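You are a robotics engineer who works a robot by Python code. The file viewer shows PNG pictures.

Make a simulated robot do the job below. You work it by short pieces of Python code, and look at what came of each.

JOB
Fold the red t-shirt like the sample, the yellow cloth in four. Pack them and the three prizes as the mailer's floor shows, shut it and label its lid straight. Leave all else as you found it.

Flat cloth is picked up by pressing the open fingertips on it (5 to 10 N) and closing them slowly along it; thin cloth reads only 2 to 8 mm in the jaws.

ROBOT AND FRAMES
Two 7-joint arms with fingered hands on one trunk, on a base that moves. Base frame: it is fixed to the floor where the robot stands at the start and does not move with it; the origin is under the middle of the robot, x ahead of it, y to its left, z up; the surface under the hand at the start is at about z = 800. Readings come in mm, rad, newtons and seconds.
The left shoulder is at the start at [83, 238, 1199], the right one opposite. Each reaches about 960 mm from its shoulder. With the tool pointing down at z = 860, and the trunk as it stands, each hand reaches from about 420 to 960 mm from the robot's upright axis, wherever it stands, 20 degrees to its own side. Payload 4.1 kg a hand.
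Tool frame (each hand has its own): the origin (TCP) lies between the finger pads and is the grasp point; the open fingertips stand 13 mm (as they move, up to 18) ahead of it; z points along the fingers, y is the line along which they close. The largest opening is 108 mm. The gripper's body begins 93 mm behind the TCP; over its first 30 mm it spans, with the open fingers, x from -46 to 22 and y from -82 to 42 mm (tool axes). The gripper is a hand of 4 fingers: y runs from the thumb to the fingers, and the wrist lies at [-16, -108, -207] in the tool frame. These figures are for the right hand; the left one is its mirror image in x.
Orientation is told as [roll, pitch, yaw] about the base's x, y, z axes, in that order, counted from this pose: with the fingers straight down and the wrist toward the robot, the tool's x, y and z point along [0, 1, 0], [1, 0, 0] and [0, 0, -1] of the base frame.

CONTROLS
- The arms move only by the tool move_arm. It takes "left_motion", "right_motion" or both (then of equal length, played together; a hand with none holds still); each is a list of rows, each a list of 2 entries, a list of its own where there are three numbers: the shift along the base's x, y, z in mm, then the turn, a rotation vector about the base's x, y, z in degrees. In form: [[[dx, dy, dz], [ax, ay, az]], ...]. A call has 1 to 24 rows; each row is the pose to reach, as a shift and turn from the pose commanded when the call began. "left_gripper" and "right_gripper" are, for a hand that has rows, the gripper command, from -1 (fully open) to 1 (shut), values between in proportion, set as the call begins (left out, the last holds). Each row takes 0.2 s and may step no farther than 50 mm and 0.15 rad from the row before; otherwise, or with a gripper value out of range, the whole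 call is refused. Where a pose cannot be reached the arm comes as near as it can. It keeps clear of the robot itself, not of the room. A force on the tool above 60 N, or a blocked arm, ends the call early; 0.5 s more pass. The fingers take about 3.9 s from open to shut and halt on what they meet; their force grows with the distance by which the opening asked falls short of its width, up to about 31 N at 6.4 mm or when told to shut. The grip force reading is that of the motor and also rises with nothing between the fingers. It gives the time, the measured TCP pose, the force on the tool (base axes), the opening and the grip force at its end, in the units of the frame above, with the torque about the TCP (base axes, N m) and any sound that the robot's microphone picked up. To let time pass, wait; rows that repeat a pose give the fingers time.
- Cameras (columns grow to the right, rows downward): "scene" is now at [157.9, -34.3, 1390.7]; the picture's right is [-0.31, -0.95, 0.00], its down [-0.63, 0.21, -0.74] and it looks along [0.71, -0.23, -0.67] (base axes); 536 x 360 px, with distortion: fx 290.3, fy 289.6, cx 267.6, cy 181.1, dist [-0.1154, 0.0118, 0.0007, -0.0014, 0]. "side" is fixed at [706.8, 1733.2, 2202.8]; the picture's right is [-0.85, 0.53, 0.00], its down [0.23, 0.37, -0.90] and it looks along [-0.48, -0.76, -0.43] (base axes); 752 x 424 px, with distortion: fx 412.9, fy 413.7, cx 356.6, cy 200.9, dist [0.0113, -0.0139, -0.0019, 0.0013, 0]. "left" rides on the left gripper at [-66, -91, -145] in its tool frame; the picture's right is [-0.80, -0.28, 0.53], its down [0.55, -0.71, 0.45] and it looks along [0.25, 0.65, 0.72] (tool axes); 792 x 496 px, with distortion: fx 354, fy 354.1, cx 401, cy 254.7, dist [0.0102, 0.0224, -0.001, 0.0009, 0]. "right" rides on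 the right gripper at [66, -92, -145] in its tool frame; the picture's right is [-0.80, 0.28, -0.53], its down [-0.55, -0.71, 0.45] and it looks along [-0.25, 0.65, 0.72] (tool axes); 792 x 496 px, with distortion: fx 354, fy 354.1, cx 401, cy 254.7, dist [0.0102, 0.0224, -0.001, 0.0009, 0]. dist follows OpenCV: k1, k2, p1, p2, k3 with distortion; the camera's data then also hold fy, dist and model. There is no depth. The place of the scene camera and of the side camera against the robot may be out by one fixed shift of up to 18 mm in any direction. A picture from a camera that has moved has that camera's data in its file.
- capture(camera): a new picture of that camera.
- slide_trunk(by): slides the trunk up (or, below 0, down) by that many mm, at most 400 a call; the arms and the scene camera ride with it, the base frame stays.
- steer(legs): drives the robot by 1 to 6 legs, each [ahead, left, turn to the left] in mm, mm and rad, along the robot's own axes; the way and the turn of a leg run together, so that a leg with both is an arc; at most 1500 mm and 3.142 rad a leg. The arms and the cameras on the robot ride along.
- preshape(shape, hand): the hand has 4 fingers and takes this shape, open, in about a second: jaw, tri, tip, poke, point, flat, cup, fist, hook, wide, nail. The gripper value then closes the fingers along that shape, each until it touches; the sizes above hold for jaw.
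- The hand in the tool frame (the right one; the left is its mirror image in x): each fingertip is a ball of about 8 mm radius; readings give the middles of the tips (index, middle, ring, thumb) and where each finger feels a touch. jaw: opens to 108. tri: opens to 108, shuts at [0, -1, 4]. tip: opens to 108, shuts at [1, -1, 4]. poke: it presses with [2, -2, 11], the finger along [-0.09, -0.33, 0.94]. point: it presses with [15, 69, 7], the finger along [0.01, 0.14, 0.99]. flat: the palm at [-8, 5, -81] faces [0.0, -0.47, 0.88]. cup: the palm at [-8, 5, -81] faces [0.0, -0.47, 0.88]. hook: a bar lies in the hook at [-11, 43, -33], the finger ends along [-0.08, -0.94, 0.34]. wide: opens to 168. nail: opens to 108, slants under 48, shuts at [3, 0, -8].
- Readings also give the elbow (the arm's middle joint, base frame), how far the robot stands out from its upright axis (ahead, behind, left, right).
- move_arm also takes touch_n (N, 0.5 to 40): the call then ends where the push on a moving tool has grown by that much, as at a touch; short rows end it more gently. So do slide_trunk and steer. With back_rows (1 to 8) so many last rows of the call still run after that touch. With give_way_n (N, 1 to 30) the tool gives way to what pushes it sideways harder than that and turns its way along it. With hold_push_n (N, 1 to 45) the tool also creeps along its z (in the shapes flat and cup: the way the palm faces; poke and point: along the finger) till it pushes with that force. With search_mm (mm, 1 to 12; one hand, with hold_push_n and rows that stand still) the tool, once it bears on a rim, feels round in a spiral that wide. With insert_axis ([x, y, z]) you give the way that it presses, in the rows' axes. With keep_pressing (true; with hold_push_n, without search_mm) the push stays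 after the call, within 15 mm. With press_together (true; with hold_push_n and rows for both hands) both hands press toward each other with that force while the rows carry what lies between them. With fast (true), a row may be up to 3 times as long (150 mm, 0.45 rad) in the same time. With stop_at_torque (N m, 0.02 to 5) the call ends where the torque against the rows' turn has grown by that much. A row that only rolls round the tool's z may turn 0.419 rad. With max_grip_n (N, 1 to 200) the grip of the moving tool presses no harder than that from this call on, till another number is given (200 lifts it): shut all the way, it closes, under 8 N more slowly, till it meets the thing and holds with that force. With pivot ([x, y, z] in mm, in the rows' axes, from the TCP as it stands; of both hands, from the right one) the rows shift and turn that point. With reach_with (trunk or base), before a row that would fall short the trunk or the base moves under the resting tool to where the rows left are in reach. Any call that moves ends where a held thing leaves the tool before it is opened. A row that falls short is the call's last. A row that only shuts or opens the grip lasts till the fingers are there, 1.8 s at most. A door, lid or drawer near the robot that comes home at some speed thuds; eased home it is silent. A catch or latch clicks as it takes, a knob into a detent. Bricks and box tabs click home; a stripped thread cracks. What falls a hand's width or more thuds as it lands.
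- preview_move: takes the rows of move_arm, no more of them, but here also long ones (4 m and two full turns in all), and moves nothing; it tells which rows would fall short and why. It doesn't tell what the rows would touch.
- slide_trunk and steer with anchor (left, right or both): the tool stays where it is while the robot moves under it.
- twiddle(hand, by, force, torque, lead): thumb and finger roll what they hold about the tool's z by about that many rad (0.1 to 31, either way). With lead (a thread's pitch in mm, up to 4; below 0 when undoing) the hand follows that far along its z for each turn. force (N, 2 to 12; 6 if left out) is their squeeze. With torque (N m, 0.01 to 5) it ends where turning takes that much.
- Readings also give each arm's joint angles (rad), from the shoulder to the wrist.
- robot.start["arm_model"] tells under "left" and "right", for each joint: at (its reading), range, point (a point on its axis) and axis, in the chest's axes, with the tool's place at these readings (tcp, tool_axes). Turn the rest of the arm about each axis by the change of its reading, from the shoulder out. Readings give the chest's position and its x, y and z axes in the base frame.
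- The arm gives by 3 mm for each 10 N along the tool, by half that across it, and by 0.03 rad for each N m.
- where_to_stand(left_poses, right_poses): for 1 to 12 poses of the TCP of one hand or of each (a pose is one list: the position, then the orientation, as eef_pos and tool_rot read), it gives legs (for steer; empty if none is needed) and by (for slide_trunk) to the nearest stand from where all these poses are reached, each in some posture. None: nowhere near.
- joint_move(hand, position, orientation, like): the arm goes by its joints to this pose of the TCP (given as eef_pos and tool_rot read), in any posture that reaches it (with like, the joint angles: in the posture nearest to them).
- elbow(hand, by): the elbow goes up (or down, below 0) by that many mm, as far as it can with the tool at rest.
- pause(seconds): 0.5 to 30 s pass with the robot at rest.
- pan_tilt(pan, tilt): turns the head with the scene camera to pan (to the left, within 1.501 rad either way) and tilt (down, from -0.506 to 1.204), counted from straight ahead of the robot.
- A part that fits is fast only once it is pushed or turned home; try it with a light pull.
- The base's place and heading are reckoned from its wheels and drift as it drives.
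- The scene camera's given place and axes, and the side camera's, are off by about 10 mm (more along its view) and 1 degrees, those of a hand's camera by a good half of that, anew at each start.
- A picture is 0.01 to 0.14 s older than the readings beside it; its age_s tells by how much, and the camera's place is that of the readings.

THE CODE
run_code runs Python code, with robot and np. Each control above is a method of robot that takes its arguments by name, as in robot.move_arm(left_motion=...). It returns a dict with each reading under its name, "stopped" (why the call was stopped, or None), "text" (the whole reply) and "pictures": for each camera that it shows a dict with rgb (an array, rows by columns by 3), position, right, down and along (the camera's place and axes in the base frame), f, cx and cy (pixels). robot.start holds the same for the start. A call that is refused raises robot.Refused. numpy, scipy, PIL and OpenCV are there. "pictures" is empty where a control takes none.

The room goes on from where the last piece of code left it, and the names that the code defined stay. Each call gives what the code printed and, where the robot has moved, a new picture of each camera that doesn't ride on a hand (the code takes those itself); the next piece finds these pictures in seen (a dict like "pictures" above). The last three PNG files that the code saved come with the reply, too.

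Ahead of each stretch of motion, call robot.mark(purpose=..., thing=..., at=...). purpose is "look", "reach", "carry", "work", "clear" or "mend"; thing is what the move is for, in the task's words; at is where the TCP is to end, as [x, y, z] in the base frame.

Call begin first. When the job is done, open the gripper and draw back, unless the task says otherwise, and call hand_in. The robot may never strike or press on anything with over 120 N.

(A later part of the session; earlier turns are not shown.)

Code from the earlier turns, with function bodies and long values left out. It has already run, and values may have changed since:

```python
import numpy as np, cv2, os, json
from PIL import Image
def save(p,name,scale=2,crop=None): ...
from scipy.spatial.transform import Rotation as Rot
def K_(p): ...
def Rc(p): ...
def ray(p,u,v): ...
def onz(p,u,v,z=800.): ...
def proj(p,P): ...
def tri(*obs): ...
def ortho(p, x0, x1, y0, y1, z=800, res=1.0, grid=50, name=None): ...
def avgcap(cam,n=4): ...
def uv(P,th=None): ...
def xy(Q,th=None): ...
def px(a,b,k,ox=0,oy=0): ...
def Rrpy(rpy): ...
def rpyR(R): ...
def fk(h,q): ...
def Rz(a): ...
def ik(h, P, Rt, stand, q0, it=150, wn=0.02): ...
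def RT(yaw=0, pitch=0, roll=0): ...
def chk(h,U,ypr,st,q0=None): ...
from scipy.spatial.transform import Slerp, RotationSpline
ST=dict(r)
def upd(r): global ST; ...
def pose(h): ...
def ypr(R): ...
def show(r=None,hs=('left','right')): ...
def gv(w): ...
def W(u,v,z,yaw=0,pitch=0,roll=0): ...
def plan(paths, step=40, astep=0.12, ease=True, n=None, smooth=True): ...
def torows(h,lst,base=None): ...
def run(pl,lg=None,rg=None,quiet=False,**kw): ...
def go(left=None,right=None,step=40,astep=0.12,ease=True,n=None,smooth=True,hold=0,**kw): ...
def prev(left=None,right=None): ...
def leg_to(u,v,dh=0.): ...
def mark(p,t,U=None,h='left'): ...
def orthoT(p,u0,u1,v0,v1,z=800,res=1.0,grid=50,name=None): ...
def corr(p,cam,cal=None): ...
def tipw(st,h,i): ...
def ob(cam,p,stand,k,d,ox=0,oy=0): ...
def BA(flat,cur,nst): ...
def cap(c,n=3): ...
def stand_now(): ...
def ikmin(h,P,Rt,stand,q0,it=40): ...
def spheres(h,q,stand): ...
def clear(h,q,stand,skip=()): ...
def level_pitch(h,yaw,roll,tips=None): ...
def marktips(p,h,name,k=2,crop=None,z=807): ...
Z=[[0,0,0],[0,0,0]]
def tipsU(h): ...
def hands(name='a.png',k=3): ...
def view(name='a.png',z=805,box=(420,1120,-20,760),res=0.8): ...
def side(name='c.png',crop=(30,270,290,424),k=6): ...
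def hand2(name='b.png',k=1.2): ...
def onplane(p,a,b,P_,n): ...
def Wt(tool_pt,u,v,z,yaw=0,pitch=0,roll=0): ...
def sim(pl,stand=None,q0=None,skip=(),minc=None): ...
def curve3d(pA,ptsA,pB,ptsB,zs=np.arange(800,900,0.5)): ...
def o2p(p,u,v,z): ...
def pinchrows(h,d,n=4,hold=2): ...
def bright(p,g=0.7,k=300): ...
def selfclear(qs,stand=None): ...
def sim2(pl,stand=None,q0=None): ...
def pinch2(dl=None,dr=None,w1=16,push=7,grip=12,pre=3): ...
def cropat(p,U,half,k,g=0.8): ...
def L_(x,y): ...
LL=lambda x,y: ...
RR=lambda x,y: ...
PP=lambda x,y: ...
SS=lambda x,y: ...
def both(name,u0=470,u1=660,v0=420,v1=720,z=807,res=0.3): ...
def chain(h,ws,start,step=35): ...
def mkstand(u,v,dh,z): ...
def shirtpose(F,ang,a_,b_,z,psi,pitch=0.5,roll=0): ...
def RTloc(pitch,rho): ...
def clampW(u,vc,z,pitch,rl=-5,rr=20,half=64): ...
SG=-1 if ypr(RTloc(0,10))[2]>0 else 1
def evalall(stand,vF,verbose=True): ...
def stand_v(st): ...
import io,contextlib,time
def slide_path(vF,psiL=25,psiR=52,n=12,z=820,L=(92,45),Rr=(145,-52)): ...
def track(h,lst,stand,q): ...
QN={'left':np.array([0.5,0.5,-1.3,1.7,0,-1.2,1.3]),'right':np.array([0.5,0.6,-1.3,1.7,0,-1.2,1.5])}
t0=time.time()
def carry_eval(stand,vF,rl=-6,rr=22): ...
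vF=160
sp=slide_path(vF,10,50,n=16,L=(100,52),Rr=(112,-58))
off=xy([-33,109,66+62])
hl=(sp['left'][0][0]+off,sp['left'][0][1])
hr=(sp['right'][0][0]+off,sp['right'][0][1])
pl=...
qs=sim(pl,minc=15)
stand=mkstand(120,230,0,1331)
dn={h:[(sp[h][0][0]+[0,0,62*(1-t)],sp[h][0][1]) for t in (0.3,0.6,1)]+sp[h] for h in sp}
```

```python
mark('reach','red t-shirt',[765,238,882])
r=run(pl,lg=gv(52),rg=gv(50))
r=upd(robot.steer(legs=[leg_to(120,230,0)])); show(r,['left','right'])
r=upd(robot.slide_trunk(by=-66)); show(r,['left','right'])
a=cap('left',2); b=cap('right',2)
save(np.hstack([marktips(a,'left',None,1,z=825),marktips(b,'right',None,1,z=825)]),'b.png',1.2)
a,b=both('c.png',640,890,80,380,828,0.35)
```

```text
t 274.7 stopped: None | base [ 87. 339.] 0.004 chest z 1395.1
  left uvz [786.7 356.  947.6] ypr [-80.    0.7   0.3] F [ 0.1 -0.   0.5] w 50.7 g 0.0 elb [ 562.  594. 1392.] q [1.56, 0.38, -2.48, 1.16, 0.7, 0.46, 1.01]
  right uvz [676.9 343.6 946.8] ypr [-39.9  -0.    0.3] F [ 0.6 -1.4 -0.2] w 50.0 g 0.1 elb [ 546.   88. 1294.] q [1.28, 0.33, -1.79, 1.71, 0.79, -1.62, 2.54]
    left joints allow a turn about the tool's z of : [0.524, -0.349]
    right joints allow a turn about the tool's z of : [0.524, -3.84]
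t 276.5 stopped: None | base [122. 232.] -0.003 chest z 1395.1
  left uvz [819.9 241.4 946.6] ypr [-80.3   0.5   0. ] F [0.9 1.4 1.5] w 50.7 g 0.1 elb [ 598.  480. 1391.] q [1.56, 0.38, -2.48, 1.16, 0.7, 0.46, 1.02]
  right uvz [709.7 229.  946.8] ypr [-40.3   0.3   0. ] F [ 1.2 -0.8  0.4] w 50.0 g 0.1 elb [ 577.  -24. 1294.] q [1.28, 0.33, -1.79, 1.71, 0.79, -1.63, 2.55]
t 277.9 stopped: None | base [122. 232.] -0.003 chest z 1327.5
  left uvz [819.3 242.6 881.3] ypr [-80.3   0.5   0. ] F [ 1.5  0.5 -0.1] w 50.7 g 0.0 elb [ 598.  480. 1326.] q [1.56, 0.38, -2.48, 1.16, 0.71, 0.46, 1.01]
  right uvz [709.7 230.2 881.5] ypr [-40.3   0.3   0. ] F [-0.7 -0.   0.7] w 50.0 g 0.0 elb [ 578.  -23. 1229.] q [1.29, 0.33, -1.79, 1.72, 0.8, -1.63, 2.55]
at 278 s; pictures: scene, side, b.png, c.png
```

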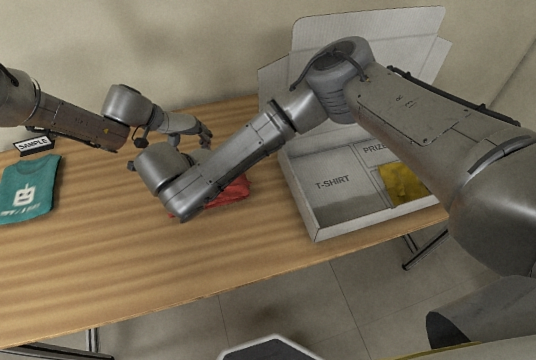

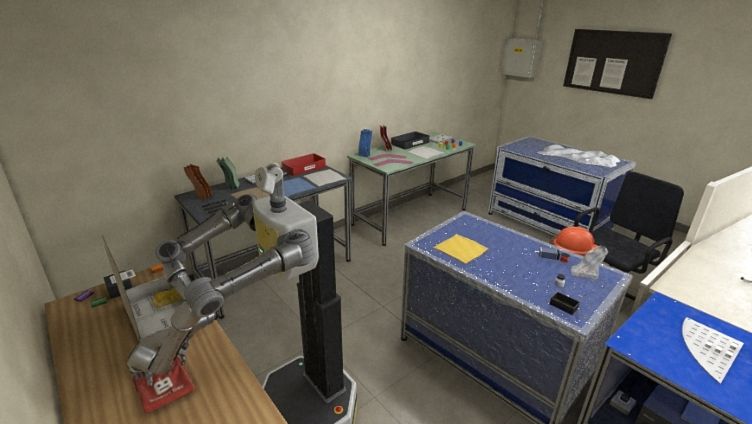

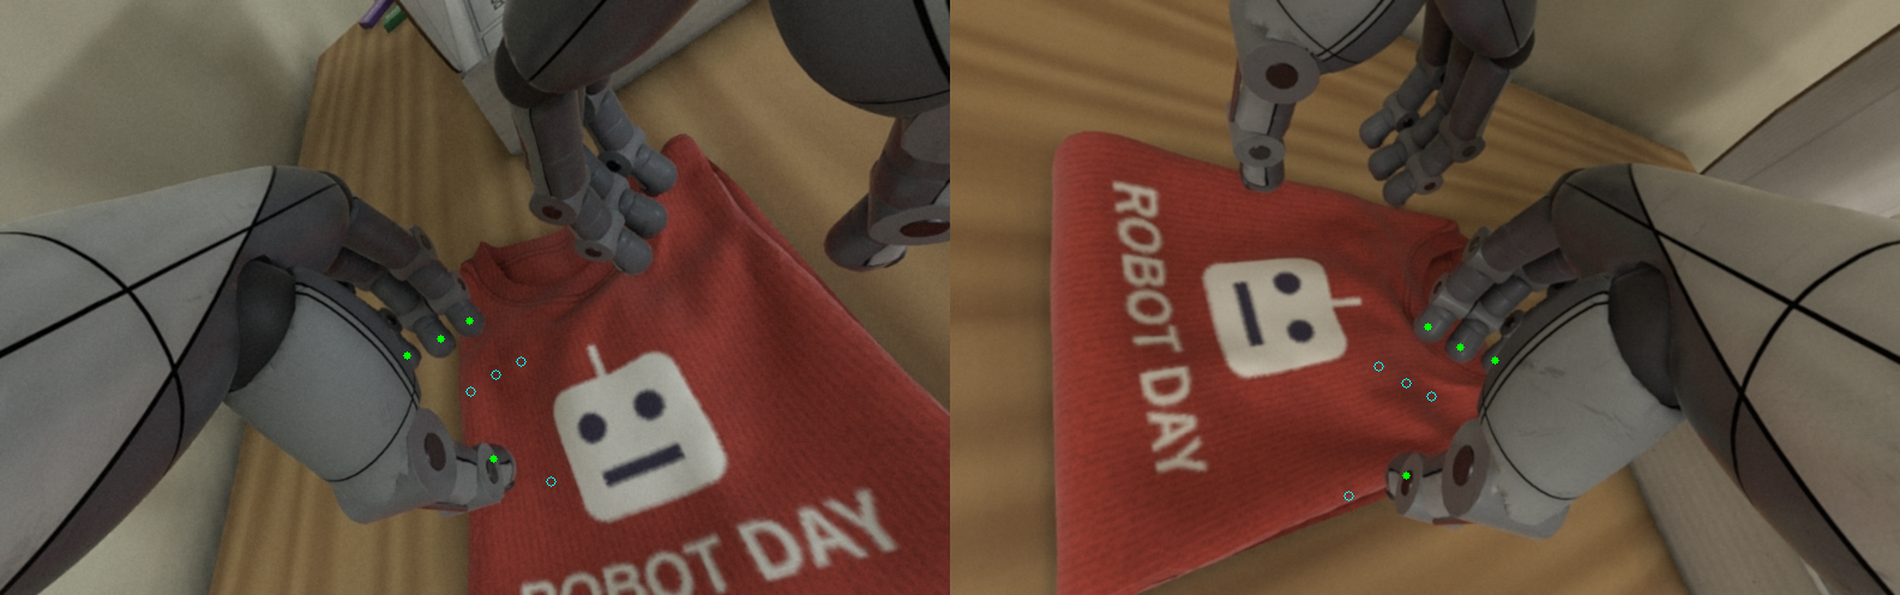

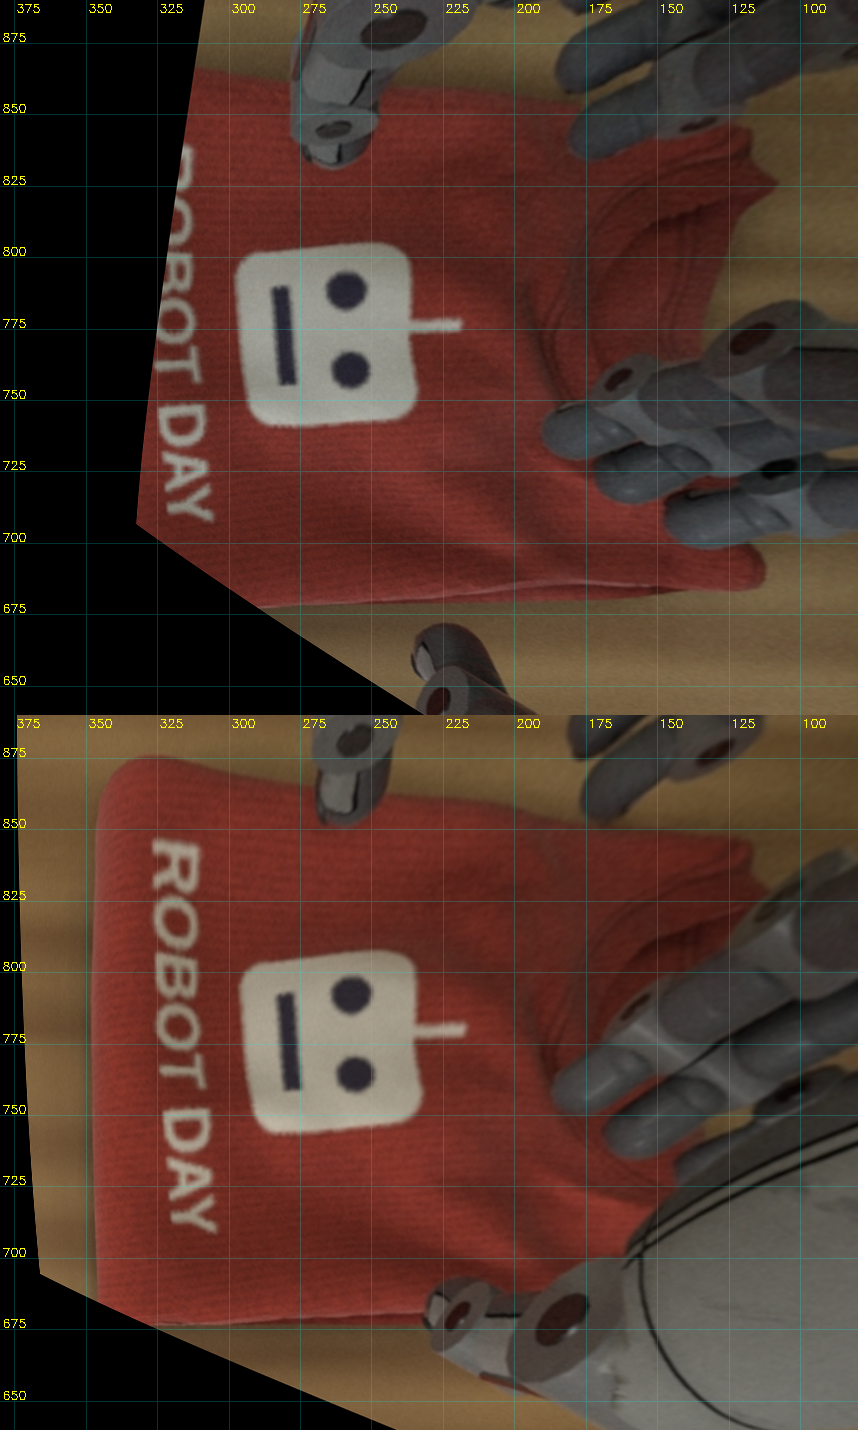

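```python
def slide_path(vF,psiL=25,psiR=52,n=12,z=820,L=(92,45),Rr=(145,-52),uF=407):
    C0=np.array([769,232.]); C1=np.array([uF+115,vF]); out={'left':[],'right':[]}
    for t in np.arange(0,n+1)/n:
        e=t-0.6*np.sin(2*np.pi*t)/(2*np.pi); ang=-90+90*e; C=C0+(C1-C0)*np.array([e,e]); ta=np.radians(ang); F=C-115*np.array([np.cos(ta),np.sin(ta)])
        out['left'].append(shirtpose(F,ang,*L,z,psiL)); out['right'].append(shirtpose(F,ang,*Rr,z,psiR))
    return out
sp=slide_path(160,10,50,n=22,z=820,L=(102,53),Rr=(114,-55))
mark('work','red t-shirt',[765,238,818])
r=go(left=[sp['left'][0]],right=[sp['right'][0]],n=5)
r=upd(robot.move_arm(left_motion=[Z]*3,right_motion=[Z]*3,hold_push_n=4)); show(r,['left','right'])
print(tipsU('left'),tipsU('right'))
rows={h+'_motion':torows(h,sp[h][1:],sp[h][0]) for h in sp}
print(robot.preview_move(**rows)['text'])
a=cap('left',2); b=cap('right',2)
save(np.hstack([bright(a,0.8,290),bright(b,0.8,290)]),'b.png',1.2)
```

```text
t 279.4 stopped: None | base [121. 232.] -0.003 chest z 1329.2
  left uvz [821.5 244.4 821.5] ypr [-80.3   0.6   0. ] F [1.4 1.9 2.3] w 51.1 g 0.0 elb [ 584.  484. 1245.] q [1.36, 0.34, -2.37, 0.88, 0.43, 0.52, 1.18]
  right uvz [713.8 232.6 822.3] ypr [-39.8   1.1   0.1] F [ 0.2 -0.8  9.1] w 50.0 g 0.1 elb [ 564.   -5. 1193.] q [1.21, 0.26, -1.86, 1.55, 0.73, -1.54, 2.53]
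    left joints allow a turn about the tool's z of : [0.175, -0.349]
    right joints allow a turn about the tool's z of : [0.524, -3.491]
t 280.5 stopped: None | base [121. 232.] -0.003 chest z 1328.9
  left uvz [821.9 244.1 821.3] ypr [-80.3   0.6   0. ] F [-0.2 -1.3  5. ] w 51.3 g 0.1 elb [ 584.  484. 1245.] q [1.36, 0.34, -2.37, 0.88, 0.43, 0.52, 1.18]
  right uvz [713.7 232.9 823.5] ypr [-39.8   1.    0. ] F [-0.2 -0.7  5. ] w 50.2 g 0.0 elb [ 564.   -5. 1193.] q [1.21, 0.26, -1.86, 1.55, 0.73, -1.54, 2.53]
    left_mean force : [0.21, -0.17, 4.72]
    right_mean force : [0.28, -0.46, 6.28]
    left joints allow a turn about the tool's z of : [0.175, -0.349]
    right joints allow a turn about the tool's z of : [0.524, -3.491]
[[820.2, 210.5, 816.4], [837.1, 212.1, 818.2], [855.2, 215.8, 821.6], [818.2, 277.3, 817.9]] [[745.0, 218.4, 819.6], [733.2, 204.6, 819.4], [723.0, 190.4, 824.4], [686.7, 251.5, 820.1]]
every row is in reach
left fingertips at the last pose, as now bent (base frame): [[519.0, 263.0, 815.0], [514.0, 280.0, 816.0], [510.0, 298.0, 820.0], [452.0, 255.0, 817.0]]
right fingertips at the last pose, as now bent (base frame): [[518.0, 189.0, 819.0], [533.0, 179.0, 818.0], [549.0, 169.0, 823.0], [491.0, 127.0, 819.0]]
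at 281 s; pictures: scene, side, b.png
```

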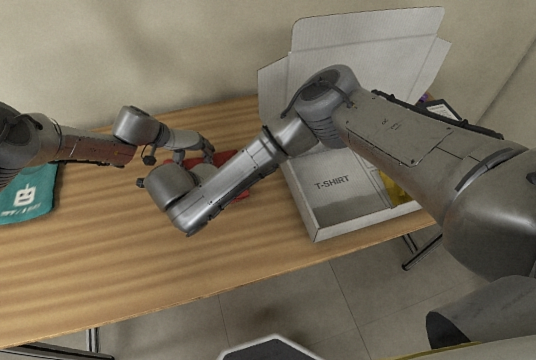

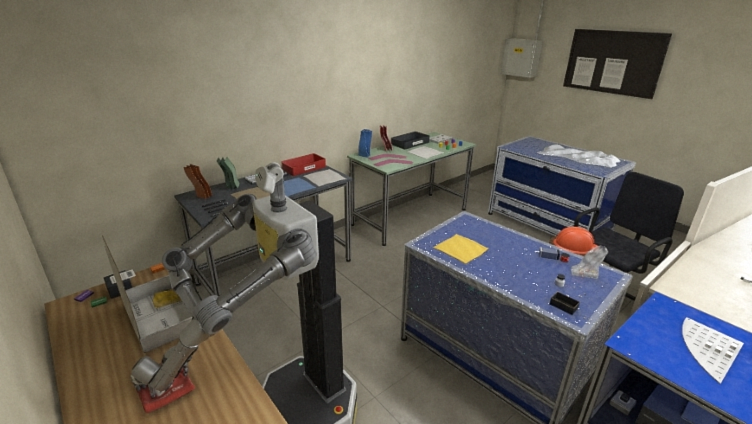

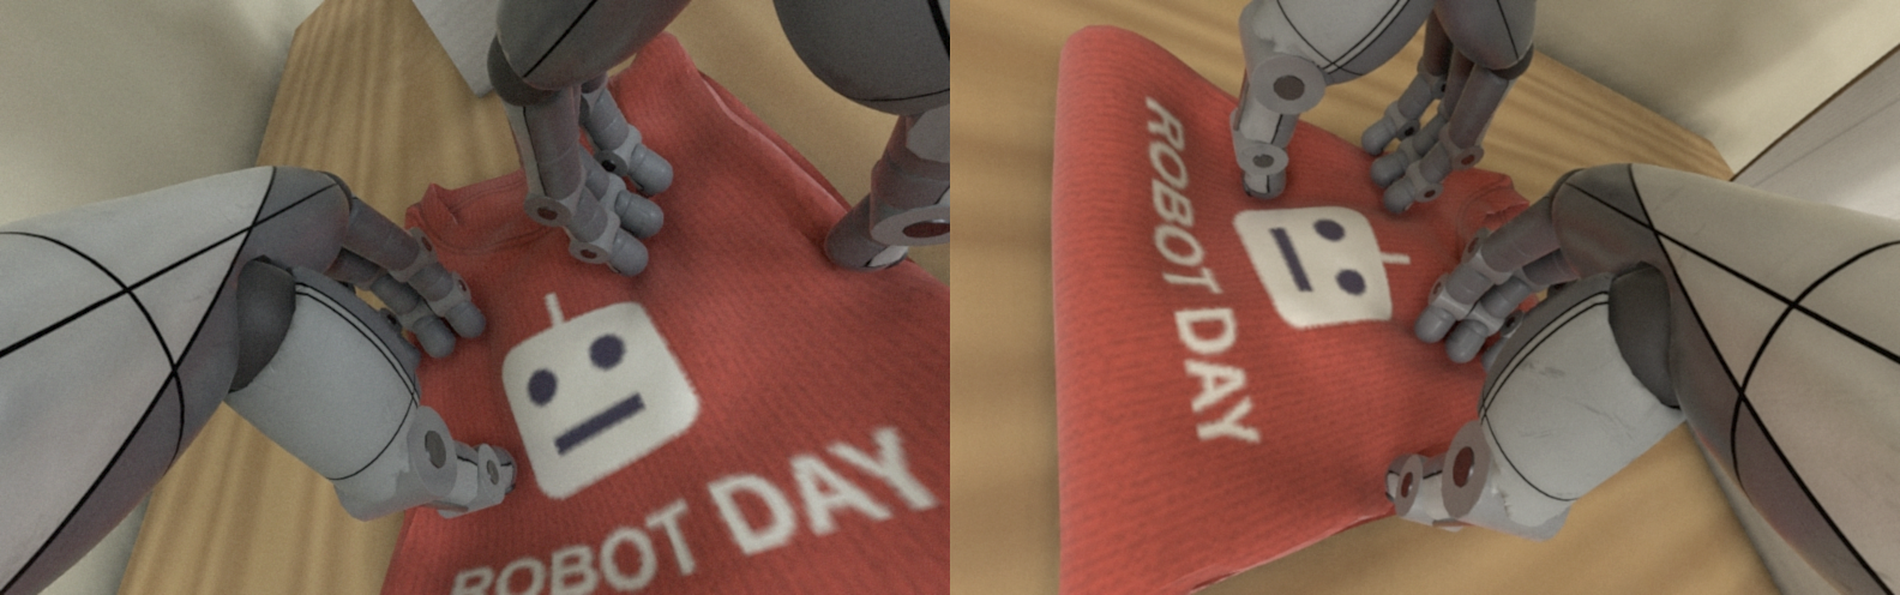

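```python
mark('work','red t-shirt',[515,160,821])
rows={h+'_motion':torows(h,sp[h][1:10],sp[h][0]) for h in sp}
r=upd(robot.move_arm(**rows,hold_push_n=4.5)); show(r,['left','right'])
a=cap('left',1); b=cap('right',1)
save(np.hstack([bright(a,0.8,290),bright(b,0.8,290)]),'b.png',1.2)
ps=cap('side',2); save(bright(ps,0.8,290),'c.png',10,(120,330,240,424))
```

```text
t 283.4 stopped: None | base [122. 232.] -0.003 chest z 1329.0
  left uvz [719.  244.7 820.9] ypr [-47.9   0.7   0. ] F [1.5 0.8 4.9] w 51.9 g 0.1 elb [ 548.  602. 1214.] q [1.14, 0.63, -1.89, 1.62, 0.25, -0.46, 1.34]
  right uvz [634.7 178.6 823.2] ypr [-7.9  0.8  0.3] F [1.2 0.7 4.1] w 50.9 g 0.0 elb [ 558. -105. 1215.] q [1.2, 0.52, -2.07, 1.95, 0.29, -1.36, 2.38]
    left joints allow a turn about the tool's z of : [1.92, -0.524]
    right joints allow a turn about the tool's z of : [0.698, -3.84]
at 283 s; pictures: scene, side, b.png, c.png
```

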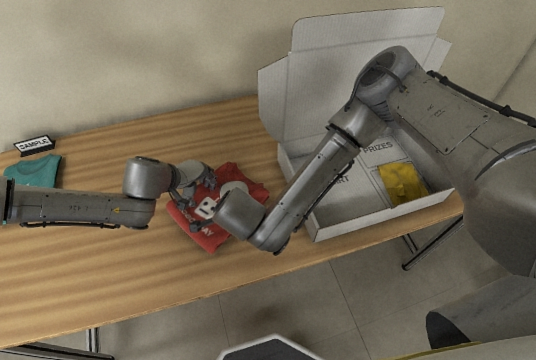

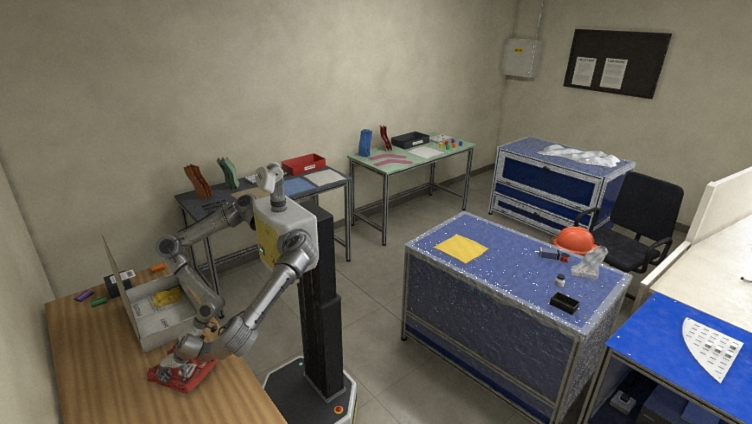

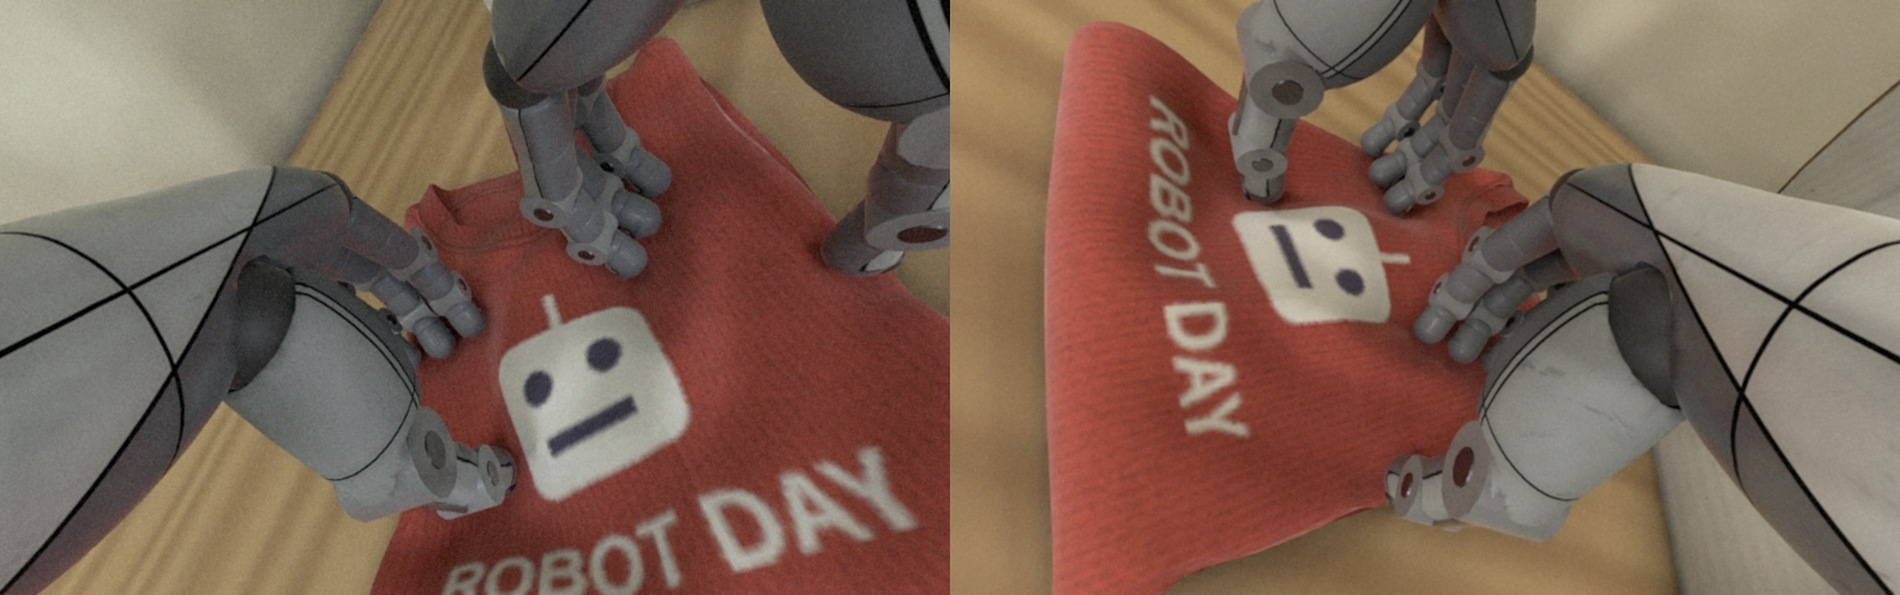

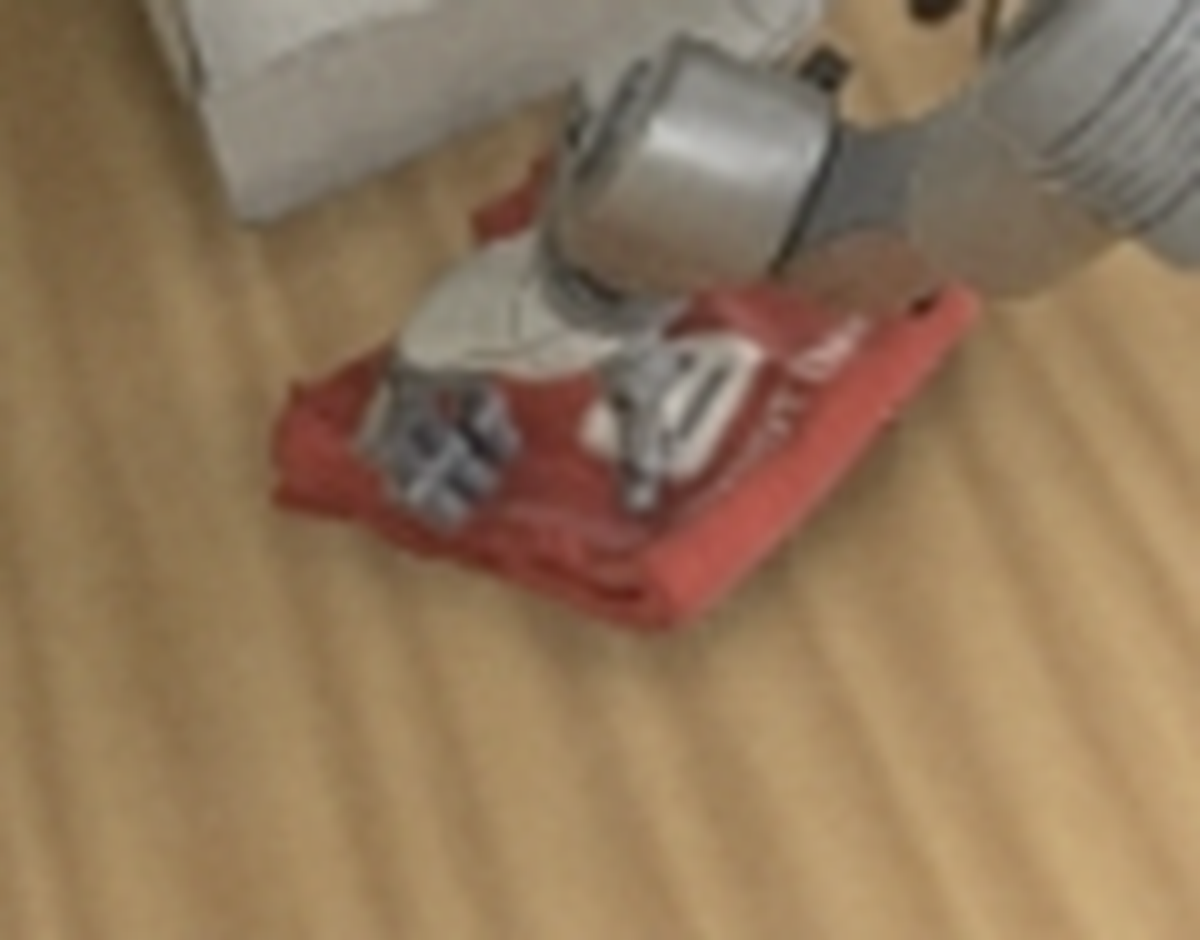

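```python
rows={h+'_motion':torows(h,sp[h][10:],sp[h][9]) for h in sp}
r=upd(robot.move_arm(**rows,hold_push_n=4.5)); show(r,['left','right'])
a=cap('left',2); b=cap('right',2)
save(np.hstack([bright(a,0.8,290),bright(b,0.8,290)]),'b.png',1.2)
ps=cap('side',2); save(bright(ps,0.8,290),'c.png',10,(150,310,270,404))
```

```text
t 286.4 stopped: None | base [121. 232.] -0.003 chest z 1329.0
  left uvz [508.9 211.8 820.7] ypr [10.1  0.6 -0.2] F [4.4 0.8 5.2] w 52.8 g 0.0 elb [ 427.  546. 1029.] q [0.62, 0.35, -1.68, 2.0, -0.05, -1.83, 1.99]
  right uvz [521.  104.4 822.4] ypr [50.2  0.8  0.3] F [ 1.7 -1.   4.3] w 51.1 g 0.1 elb [ 514. -226. 1261.] q [1.2, 0.86, -2.34, 2.05, -0.51, -0.68, 1.97]
    left joints allow a turn about the tool's z of : [4.014, -0.524]
    right joints allow a turn about the tool's z of : [0.698, -3.84]
at 286 s; pictures: scene, side, b.png, c.png
```

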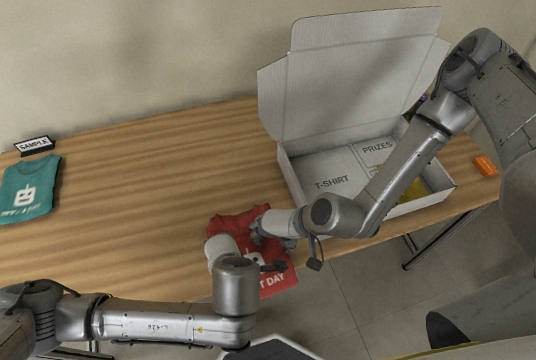

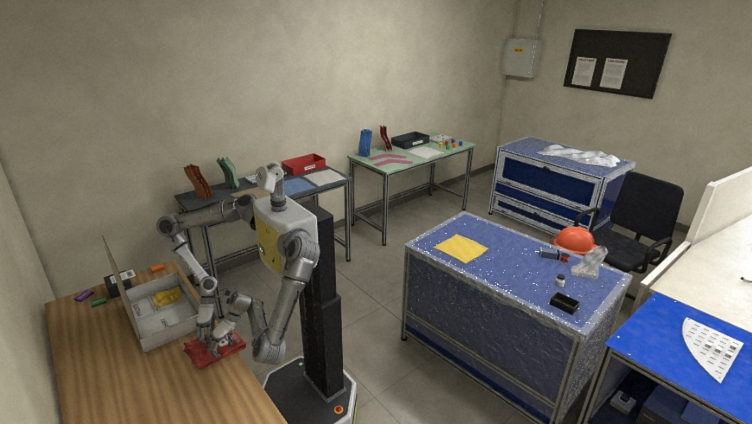

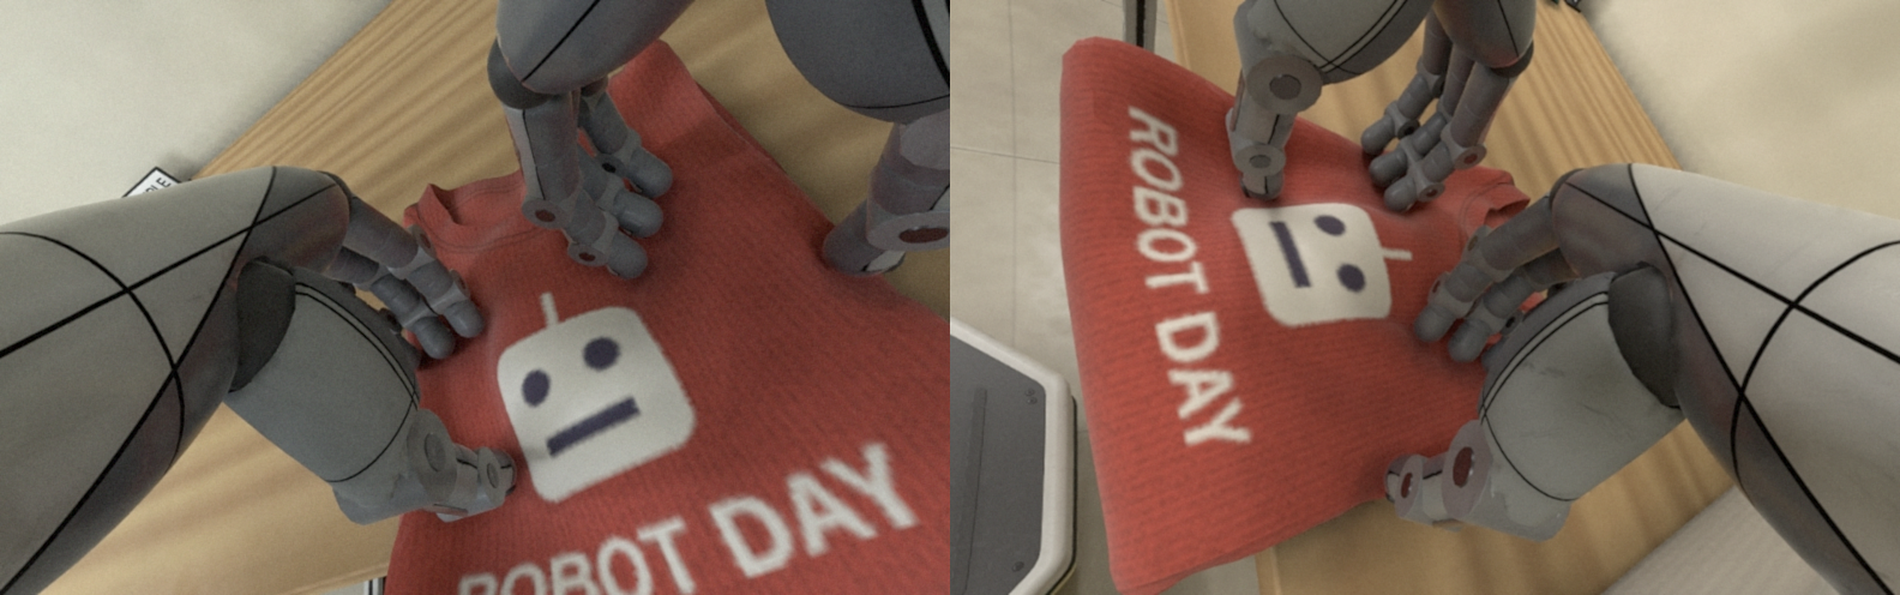

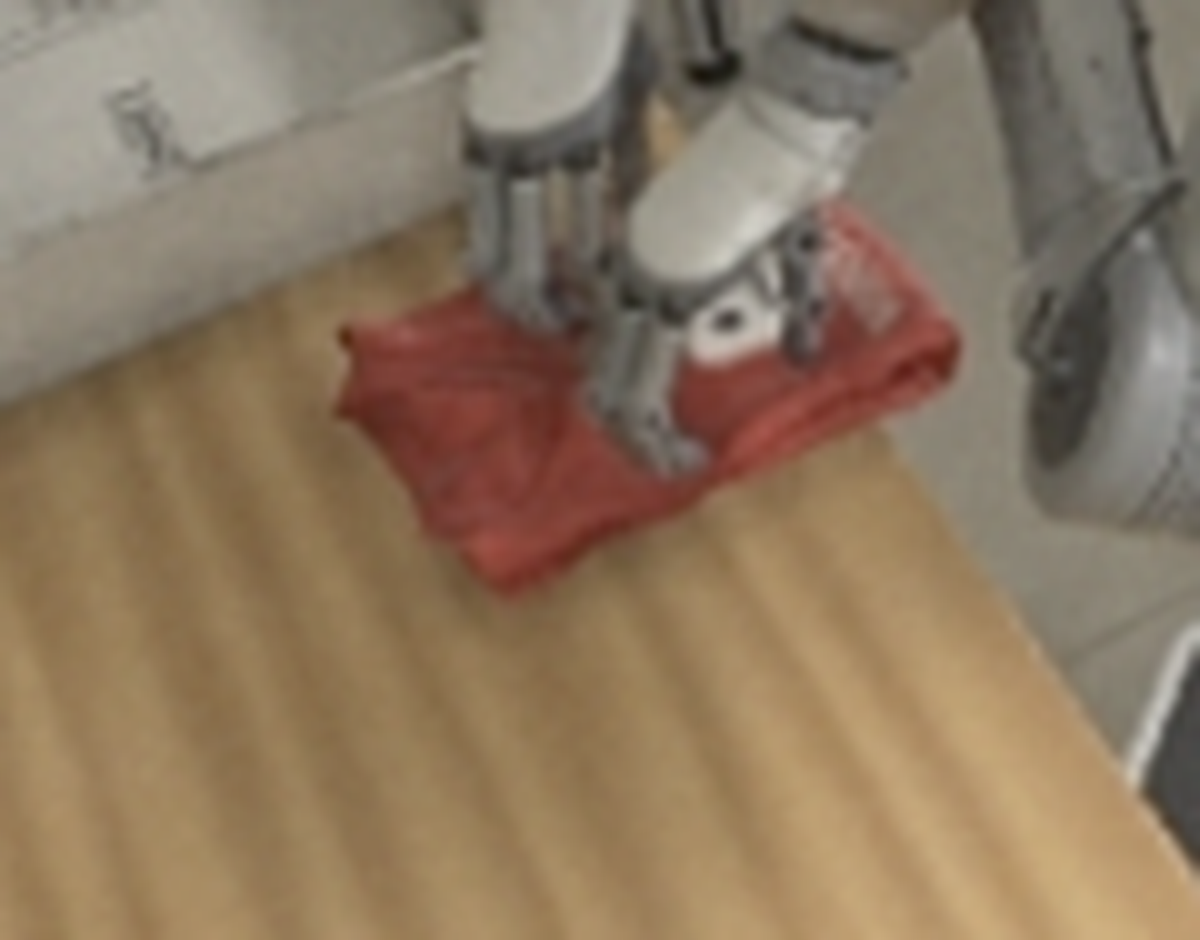

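```python
p=cap('scene',3); save(p,'a.png',2)
a=cap('left',2); b=cap('right',2)
Image.fromarray(np.hstack([a['rgb'],b['rgb']]).astype(np.uint8)).save('b.png')
side('c.png',(0,200,330,424),4)
show(ST,['left','right'])
print(SG)
```

```text
t 286.4 stopped: None | base [121. 232.] -0.003 chest z 1329.0
  left uvz [508.9 211.8 820.7] ypr [10.1  0.6 -0.2] F [4.4 0.8 5.2] w 52.8 g 0.0 elb [ 427.  546. 1029.] q [0.62, 0.35, -1.68, 2.0, -0.05, -1.83, 1.99]
  right uvz [521.  104.4 822.4] ypr [50.2  0.8  0.3] F [ 1.7 -1.   4.3] w 51.1 g 0.1 elb [ 514. -226. 1261.] q [1.2, 0.86, -2.34, 2.05, -0.51, -0.68, 1.97]
    left joints allow a turn about the tool's z of : [4.014, -0.524]
    right joints allow a turn about the tool's z of : [0.698, -3.84]
-1
at 286 s; pictures: a.png, b.png, c.png
```

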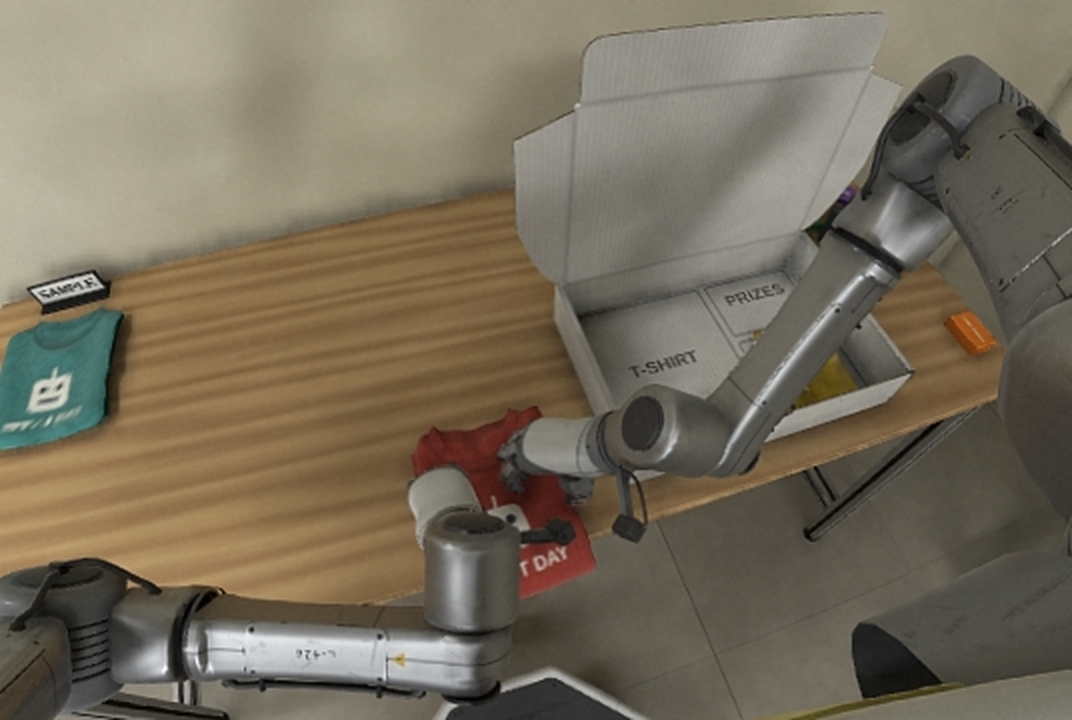

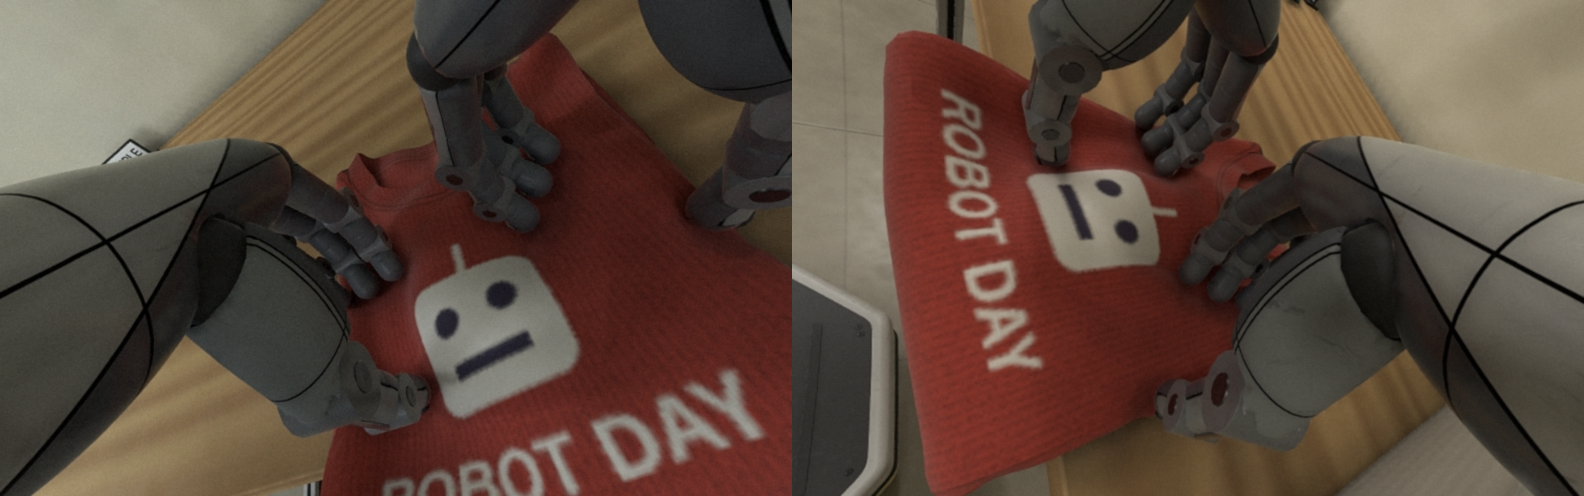

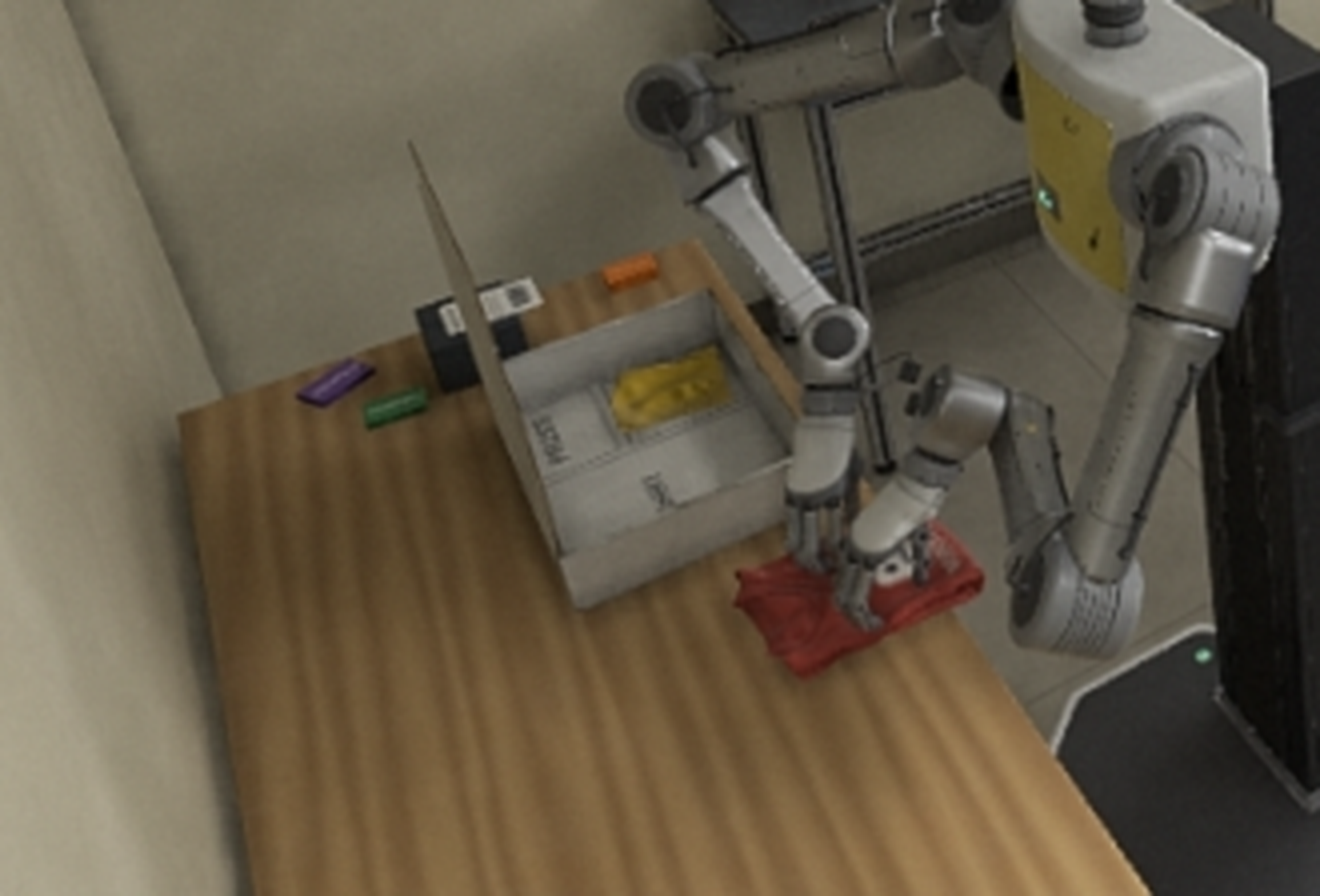

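```python
st0=stand_now(); st1=mkstand(0,60,0,1329)
du,dv=121-0,232-60
L1,R1=clampW(390+du,156+dv,905,50,-6,22,64)
pl=plan({'left':[W(509,212,860,10,0,0),W(510,300,905,5,25,0),L1],'right':[W(521,104,862,50,0,0),W(515,180,910,30,25,0),R1]})
q=sim(pl); sim2(pl)
# after drive
L2,R2=clampW(390,156,905,50,-6,22,64)
seq=[(385,156,850,50),(438,156,815,52),(500,156,930,45),(580,106,1125,42),(690,-117,1120,45),(758,-117,1050,45),(700,-117,975,35),(640,-117,915,15),(590,-117,868,0),(566,-117,845,-5)]
ws=[clampW(*a,-6,22,64) for a in seq]
pl2={'left':chain('left',[w[0] for w in ws],L2),'right':chain('right',[w[1] for w in ws],R2)}
print(len(pl2['left']),len(pl2['right']))
sim(pl2,st1,q)
print(leg_to(0,60))
for w in ws[1]: print(ypr(w[1]))
```

```text
left rows 13 maxerr 1 q [0.36, 0.86, -1.76, 1.99, -1.29, -1.59, 2.13] elb [ 314.  736. 1078.] {}
right rows 13 maxerr 0 q [0.45, 0.48, -1.78, 1.82, -1.25, -1.48, 2.14] elb [ 360. -147. 1012.] {}
self (10, 'cam', 'cam', 1)
36 36
left rows 36 maxerr 0 q [0.72, 0.15, -1.24, 1.52, 0.18, -1.39, 1.48] elb [ 340.  295. 1048.] {'lid': (28, 'hand', 25), 'wing_hi': (28, 'hand', 25), 'wL': (11, 'hand', 35), 'wF': (45, 'hand', 35)}
right rows 36 maxerr 0 q [0.76, 1.13, -1.56, 1.84, 0.18, -0.47, 1.88] elb [ 279. -487. 1217.] {'table': (54, 'hand', 3), 'lid': (21, 'hand', 25), 'wing_hi': (21, 'hand', 25), 'wF': (37, 'hand', 35)}
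[-121.23295582532852, -172.41339610654964, 0.0030000000000000027]
[-0. 52. -6.]
[ 0. 52. 22.]
at 286 s; pictures: none, as the robot has not moved
```

```python
mark('clear','red t-shirt',uv(L1[0]))
r=run(pl)
if not r['stopped']:
    mark('reach','red t-shirt',[390,220,905])
    r=upd(robot.steer(legs=[leg_to(0,60)])); show(r)
p=cap('scene',3); save(p,'a.png',2)
a=cap('left',2); b=cap('right',2)
Image.fromarray(np.hstack([a['rgb'],b['rgb']]).astype(np.uint8)).save('b.png')
side('c.png',(0,200,330,424),4)
```

```text
t 290.1 stopped: None | base [122. 232.] -0.003 chest z 1329.0
  left uvz [511.  393.  903.5] ypr [-0.1 49.8 -5.6] F [-0.7 -0.8  0.5] w 52.2 g 0.1 elb [ 332.  732. 1083.] q [0.42, 0.86, -1.84, 2.0, -1.26, -1.66, 2.14]
  right uvz [510.9 264.4 903.7] ypr [ 0.5 49.7 21.4] F [-0.3 -1.1  0.5] w 51.3 g 0.2 elb [ 402. -132. 1029.] q [0.58, 0.45, -1.93, 1.82, -1.15, -1.63, 2.18]
    left joints allow a turn about the tool's z of : [4.712, -1.222]
    right joints allow a turn about the tool's z of : [2.094, -3.316]
t 292.4 stopped: None | base [ 3. 55.] -0.001 chest z 1329.0
  left uvz [392.1 220.9 903.4] ypr [ 0.2 49.8 -5.6] F [-0.4 -0.7  1.6] w 52.2 g 0.1 elb [ 212.  558. 1083.] q [0.41, 0.86, -1.84, 2.0, -1.26, -1.66, 2.14]
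  right uvz [392.7  92.7 903.4] ypr [ 0.5 49.7 21.7] F [ 0.5 -0.8 -0.1] w 51.3 g 0.0 elb [ 285. -304. 1028.] q [0.58, 0.45, -1.93, 1.82, -1.15, -1.63, 2.18]
at 292 s; pictures: scene, side, a.png, b.png, c.png
```

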